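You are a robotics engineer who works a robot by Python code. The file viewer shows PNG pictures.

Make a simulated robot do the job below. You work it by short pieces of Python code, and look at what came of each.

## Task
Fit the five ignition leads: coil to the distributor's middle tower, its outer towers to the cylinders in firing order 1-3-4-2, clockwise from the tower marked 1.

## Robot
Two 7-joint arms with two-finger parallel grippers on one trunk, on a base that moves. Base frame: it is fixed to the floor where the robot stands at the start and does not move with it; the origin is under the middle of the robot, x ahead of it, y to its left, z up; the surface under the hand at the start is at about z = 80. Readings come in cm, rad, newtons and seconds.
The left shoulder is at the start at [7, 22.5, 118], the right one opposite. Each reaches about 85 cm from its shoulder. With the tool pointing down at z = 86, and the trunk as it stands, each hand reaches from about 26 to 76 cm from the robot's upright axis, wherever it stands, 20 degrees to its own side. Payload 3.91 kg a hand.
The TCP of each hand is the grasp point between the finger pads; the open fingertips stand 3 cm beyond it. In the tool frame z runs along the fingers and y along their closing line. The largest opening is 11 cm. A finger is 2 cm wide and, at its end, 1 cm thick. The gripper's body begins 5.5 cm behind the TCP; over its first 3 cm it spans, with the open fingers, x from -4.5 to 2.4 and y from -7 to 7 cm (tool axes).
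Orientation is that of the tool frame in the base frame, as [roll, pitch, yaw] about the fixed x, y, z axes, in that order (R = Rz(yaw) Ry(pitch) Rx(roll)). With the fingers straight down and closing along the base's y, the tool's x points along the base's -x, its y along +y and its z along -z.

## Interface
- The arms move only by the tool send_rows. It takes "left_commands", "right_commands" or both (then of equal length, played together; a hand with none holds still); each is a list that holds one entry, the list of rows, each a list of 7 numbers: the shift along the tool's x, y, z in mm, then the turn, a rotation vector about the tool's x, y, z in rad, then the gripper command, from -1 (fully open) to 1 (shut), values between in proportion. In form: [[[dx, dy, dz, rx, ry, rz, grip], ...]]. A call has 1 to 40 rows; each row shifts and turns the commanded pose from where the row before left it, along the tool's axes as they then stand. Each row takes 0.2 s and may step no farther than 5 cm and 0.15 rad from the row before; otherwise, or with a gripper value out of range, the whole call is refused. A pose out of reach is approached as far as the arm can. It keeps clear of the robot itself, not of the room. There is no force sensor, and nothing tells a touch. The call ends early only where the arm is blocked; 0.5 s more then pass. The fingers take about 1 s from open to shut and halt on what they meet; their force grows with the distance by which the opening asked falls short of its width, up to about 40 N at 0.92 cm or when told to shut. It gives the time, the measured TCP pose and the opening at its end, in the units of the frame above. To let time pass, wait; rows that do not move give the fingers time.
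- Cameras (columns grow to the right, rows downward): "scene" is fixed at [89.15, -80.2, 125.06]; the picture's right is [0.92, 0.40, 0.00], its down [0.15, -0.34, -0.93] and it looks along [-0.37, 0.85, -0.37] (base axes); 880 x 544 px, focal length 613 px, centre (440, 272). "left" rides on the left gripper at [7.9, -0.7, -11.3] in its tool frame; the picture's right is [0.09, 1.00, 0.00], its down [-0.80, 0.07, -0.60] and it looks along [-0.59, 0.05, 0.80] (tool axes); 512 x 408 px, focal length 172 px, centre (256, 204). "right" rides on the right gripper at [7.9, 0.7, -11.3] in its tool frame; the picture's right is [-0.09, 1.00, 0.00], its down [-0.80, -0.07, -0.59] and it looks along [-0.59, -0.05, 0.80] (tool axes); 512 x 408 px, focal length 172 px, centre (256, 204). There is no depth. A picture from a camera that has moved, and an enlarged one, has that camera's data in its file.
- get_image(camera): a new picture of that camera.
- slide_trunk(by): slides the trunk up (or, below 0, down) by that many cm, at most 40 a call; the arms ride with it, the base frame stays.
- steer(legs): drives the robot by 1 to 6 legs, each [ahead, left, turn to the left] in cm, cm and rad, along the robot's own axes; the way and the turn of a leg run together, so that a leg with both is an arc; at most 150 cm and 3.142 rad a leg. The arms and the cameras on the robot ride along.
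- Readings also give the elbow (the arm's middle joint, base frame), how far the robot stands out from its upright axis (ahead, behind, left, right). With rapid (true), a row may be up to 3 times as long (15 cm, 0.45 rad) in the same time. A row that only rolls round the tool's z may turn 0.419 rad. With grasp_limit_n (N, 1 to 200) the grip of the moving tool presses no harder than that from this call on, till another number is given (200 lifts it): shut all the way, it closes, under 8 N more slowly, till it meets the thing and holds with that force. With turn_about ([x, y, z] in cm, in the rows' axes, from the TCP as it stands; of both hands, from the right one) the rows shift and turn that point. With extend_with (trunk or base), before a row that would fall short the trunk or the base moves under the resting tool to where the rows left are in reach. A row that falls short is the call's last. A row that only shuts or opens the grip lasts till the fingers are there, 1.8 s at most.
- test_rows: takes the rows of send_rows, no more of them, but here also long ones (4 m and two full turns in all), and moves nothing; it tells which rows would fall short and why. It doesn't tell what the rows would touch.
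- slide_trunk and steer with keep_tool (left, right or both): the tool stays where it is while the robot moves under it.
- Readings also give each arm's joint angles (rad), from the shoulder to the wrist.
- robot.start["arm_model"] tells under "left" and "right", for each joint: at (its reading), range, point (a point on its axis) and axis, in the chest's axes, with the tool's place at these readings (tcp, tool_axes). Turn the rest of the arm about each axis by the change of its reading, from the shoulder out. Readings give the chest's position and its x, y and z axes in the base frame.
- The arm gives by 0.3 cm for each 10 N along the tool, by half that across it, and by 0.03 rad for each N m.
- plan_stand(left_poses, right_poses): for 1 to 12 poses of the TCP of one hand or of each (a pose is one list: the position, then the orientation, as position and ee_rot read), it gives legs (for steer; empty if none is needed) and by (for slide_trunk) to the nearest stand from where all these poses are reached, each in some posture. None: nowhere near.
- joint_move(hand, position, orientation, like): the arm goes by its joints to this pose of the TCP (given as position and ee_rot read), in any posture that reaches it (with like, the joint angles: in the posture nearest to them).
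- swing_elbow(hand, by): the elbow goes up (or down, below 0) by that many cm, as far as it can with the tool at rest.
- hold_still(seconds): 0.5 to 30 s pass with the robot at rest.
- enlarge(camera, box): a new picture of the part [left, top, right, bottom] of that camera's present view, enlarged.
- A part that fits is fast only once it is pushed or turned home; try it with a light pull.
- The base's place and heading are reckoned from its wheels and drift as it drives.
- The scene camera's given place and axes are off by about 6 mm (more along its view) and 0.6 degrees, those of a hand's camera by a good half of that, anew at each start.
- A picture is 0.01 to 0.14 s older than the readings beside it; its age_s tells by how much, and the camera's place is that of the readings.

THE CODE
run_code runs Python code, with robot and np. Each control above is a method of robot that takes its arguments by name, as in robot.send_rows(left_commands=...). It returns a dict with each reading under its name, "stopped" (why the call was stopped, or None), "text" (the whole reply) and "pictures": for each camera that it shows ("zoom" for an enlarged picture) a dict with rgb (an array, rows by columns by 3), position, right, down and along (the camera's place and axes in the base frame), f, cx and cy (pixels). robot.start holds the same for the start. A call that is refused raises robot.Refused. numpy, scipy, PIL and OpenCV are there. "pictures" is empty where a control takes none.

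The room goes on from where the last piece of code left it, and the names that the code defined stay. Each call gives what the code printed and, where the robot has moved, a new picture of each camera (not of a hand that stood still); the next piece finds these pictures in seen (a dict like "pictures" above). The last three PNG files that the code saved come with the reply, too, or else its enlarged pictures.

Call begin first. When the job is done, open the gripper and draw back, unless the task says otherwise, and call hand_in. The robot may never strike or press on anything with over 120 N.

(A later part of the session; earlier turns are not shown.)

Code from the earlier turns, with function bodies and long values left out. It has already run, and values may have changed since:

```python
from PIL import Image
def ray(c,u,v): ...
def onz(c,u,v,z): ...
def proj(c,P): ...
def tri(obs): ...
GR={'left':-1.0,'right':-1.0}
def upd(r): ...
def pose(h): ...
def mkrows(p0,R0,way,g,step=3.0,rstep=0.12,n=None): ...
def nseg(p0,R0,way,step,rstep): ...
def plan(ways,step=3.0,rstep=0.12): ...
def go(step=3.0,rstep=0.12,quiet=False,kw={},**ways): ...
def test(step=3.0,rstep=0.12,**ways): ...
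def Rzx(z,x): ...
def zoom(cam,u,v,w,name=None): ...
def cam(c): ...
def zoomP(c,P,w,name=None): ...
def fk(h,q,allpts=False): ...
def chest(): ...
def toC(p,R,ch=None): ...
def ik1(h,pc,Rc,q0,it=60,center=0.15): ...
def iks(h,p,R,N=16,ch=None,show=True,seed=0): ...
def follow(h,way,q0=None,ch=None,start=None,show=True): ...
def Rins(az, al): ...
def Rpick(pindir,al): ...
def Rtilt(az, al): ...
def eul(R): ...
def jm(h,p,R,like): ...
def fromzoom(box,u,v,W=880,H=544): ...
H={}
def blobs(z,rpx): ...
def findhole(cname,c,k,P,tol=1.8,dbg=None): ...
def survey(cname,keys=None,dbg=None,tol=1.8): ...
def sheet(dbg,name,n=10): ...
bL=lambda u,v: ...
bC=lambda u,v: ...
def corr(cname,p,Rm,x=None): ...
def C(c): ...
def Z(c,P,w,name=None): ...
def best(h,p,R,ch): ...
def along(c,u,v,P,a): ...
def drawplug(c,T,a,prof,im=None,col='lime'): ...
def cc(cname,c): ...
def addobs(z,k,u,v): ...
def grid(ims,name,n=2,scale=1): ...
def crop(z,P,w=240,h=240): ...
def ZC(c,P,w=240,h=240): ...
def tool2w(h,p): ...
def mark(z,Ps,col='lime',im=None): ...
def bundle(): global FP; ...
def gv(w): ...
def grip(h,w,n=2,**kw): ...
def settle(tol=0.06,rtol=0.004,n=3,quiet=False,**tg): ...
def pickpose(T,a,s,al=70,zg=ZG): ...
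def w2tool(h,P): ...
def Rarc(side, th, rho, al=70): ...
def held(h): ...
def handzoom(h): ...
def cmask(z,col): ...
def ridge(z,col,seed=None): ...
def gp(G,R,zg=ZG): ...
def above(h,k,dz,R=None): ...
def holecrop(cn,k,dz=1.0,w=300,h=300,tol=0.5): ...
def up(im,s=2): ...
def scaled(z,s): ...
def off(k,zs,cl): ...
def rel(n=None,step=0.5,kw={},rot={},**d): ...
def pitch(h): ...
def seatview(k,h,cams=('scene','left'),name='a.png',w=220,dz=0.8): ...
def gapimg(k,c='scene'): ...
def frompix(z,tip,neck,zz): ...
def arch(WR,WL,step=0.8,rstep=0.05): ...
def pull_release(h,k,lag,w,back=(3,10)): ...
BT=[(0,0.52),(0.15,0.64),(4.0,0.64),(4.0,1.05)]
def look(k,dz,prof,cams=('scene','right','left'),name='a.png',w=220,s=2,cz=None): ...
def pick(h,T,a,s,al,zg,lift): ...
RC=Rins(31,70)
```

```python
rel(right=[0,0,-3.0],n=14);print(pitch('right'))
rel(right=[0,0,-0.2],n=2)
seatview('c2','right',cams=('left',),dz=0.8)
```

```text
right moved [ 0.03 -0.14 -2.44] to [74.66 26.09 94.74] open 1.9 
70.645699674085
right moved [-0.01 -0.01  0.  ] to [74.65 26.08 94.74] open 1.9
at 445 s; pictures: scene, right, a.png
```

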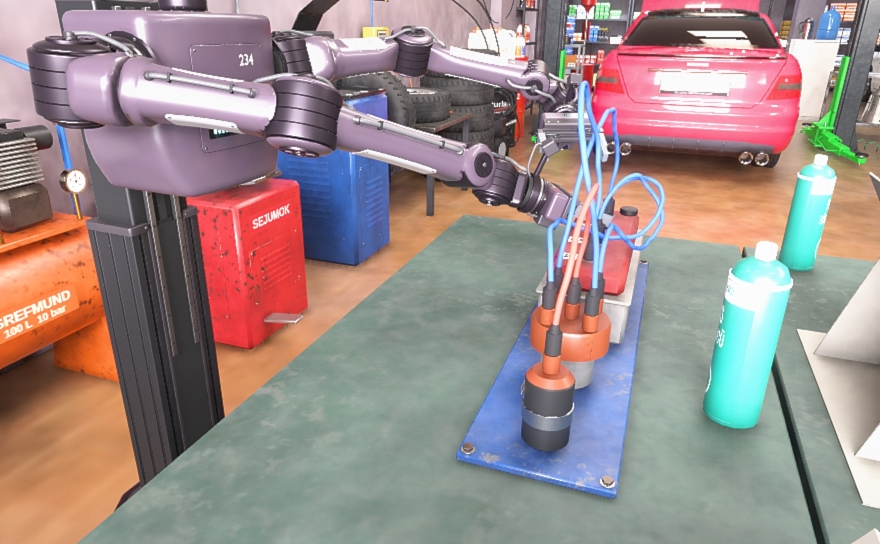

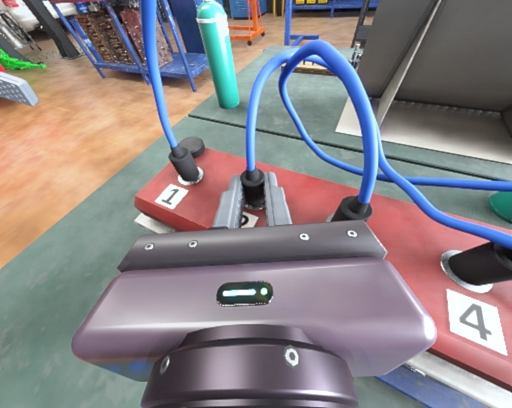

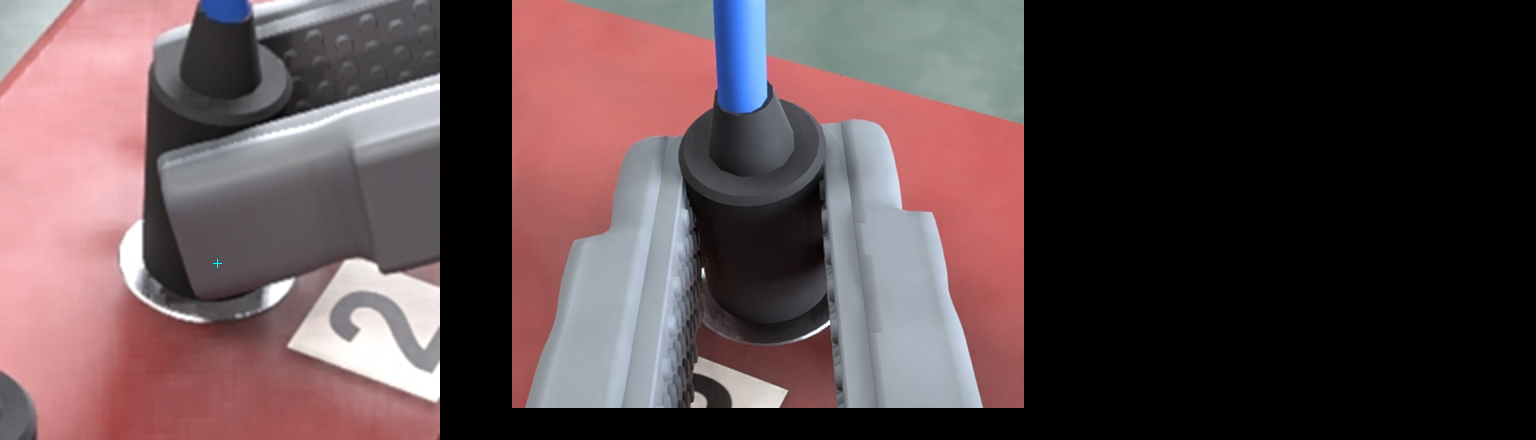

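```python
g0=gapimg('c2','left')
rel(right=[0,0,1.4],n=6);print(pitch('right'));g1=gapimg('c2','left')
rel(right=[0,0,-0.35],n=2)
grip('right',3.4,n=2)
p,R=pose('right');go(right=[(p-R[:,2]*3,R),(p-R[:,2]*14+[0,0,1],R)],step=1.2)
grid([g0,g1,gapimg('c2','left')],'a.png',n=3)
GR['right']=-1.0
wr=[([57,-16,97],Rins(25,80))];wl=[([58,40,101],Rins(-35,72)),([57,24,96],Rins(-5,82))]
r=test(right=wr)
if 'every row' in r['text']: go(right=wr)
r=test(left=wl)
if 'every row' in r['text']: go(left=wl)
robot.hold_still(seconds=3)
grid([Z('left',H[k]+[0,0,1.8],86) for k in ('c1','c2','c3','c4')],'b.png',n=2)
grid([Z('right',H['M']+[0,0,1],100),Z('right',H['coil']+[0,0,1],86),Z('left',H['M']+[0,0,1],100),ZC('scene',H['M']+[0,0,1],512,408)],'c.png',n=2)
```

```text
right moved [0.05 0.03 0.04] to [74.7  26.11 94.78] open 1.9 
69.95828167392294
right moved [0.01 0.   0.01] to [74.71 26.11 94.79] open 1.9 
right opening 3.42 None
right at [ 63.22  19.5  100.63] err [-0.01 -0.11 -0.11] rot err 0.002 open 3.42 q [1.628, 0.084, -1.859, 1.616, -0.346, -0.88, -1.033] elb [43.47, -23.0, 119.8]
13 every row is in reach
right at [ 57.06 -15.95  97.23] err [0.06 0.05 0.23] rot err 0.009 open 11.0 q [1.426, 1.288, -2.183, 2.267, 0.627, -0.438, -2.035] elb [22.94, -50.76, 115.71]
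11 every row is in reach
left at [57.06 23.95 95.99] err [ 0.06 -0.05 -0.01] rot err 0.004 open 10.99 q [1.342, 1.274, -2.258, 2.253, 1.038, -0.646, -2.199] elb [23.0, 50.82, 114.23]
at 460 s; pictures: scene, right, left, a.png, b.png, c.png
```

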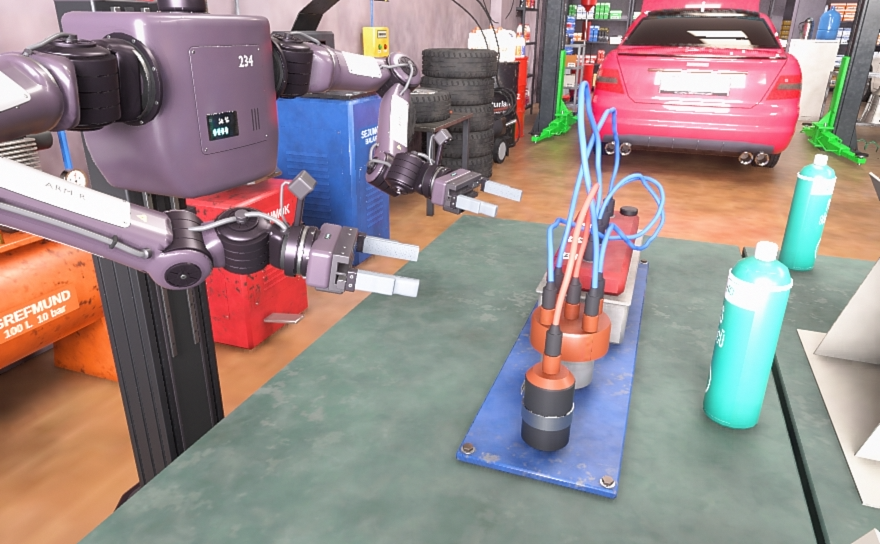

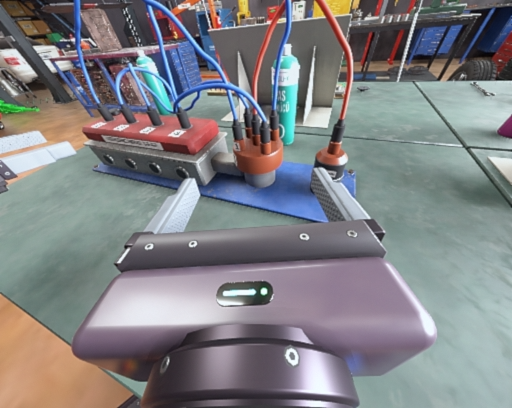

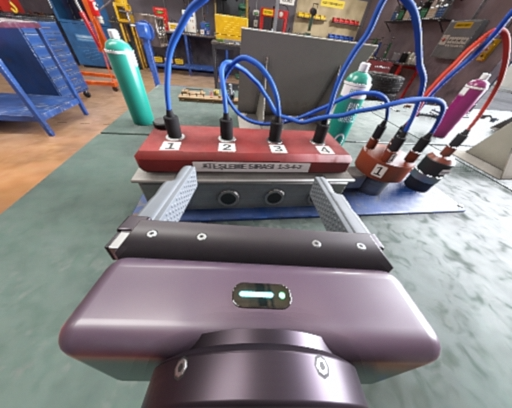

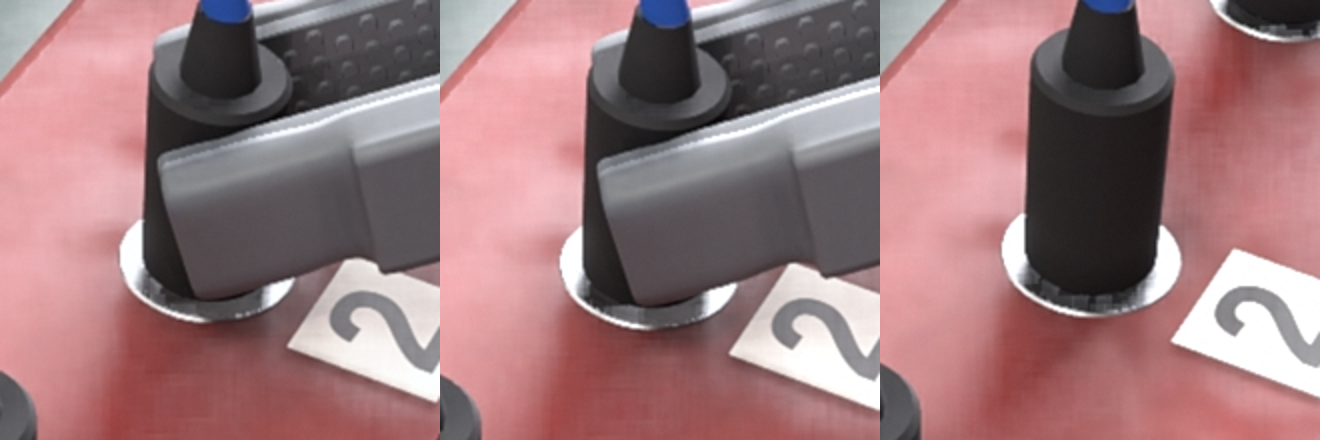

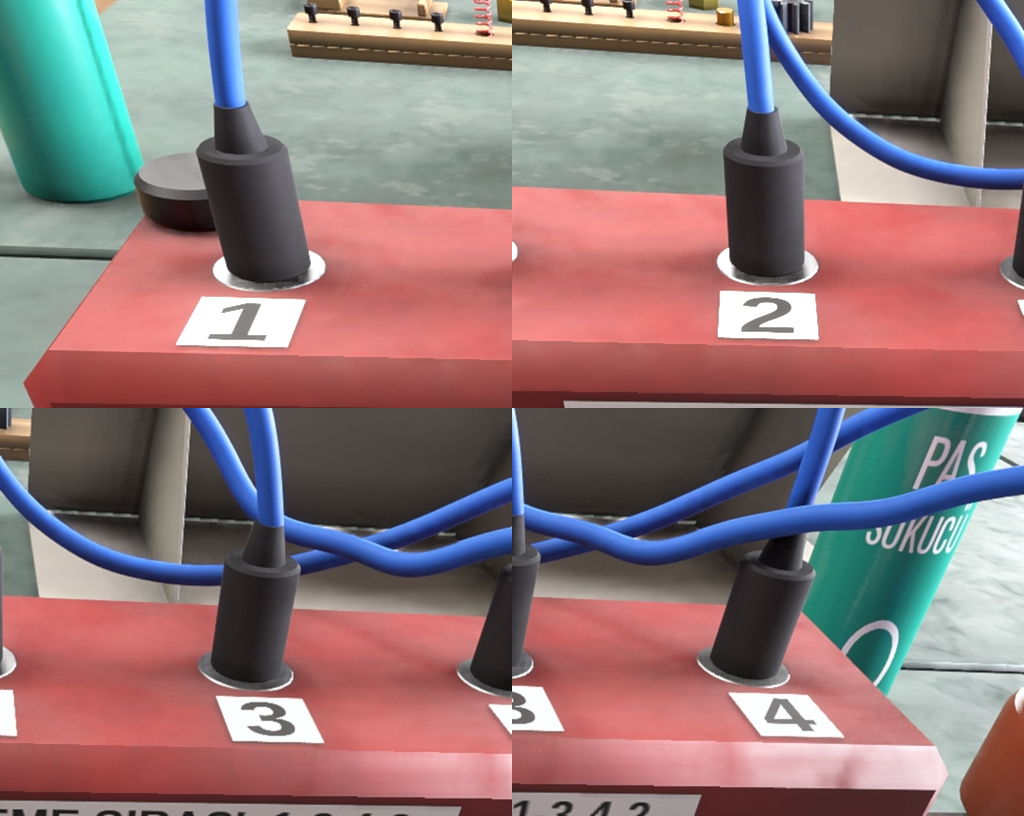

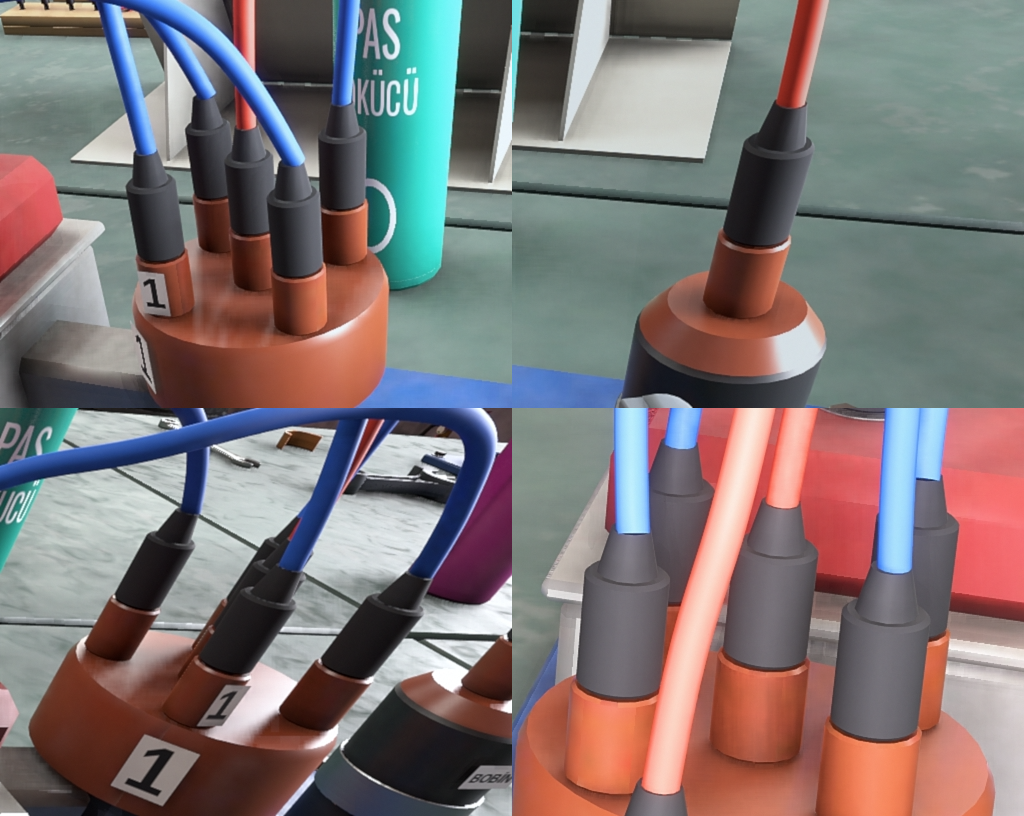

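Request:
hand_in()

```text
Handed in.
```

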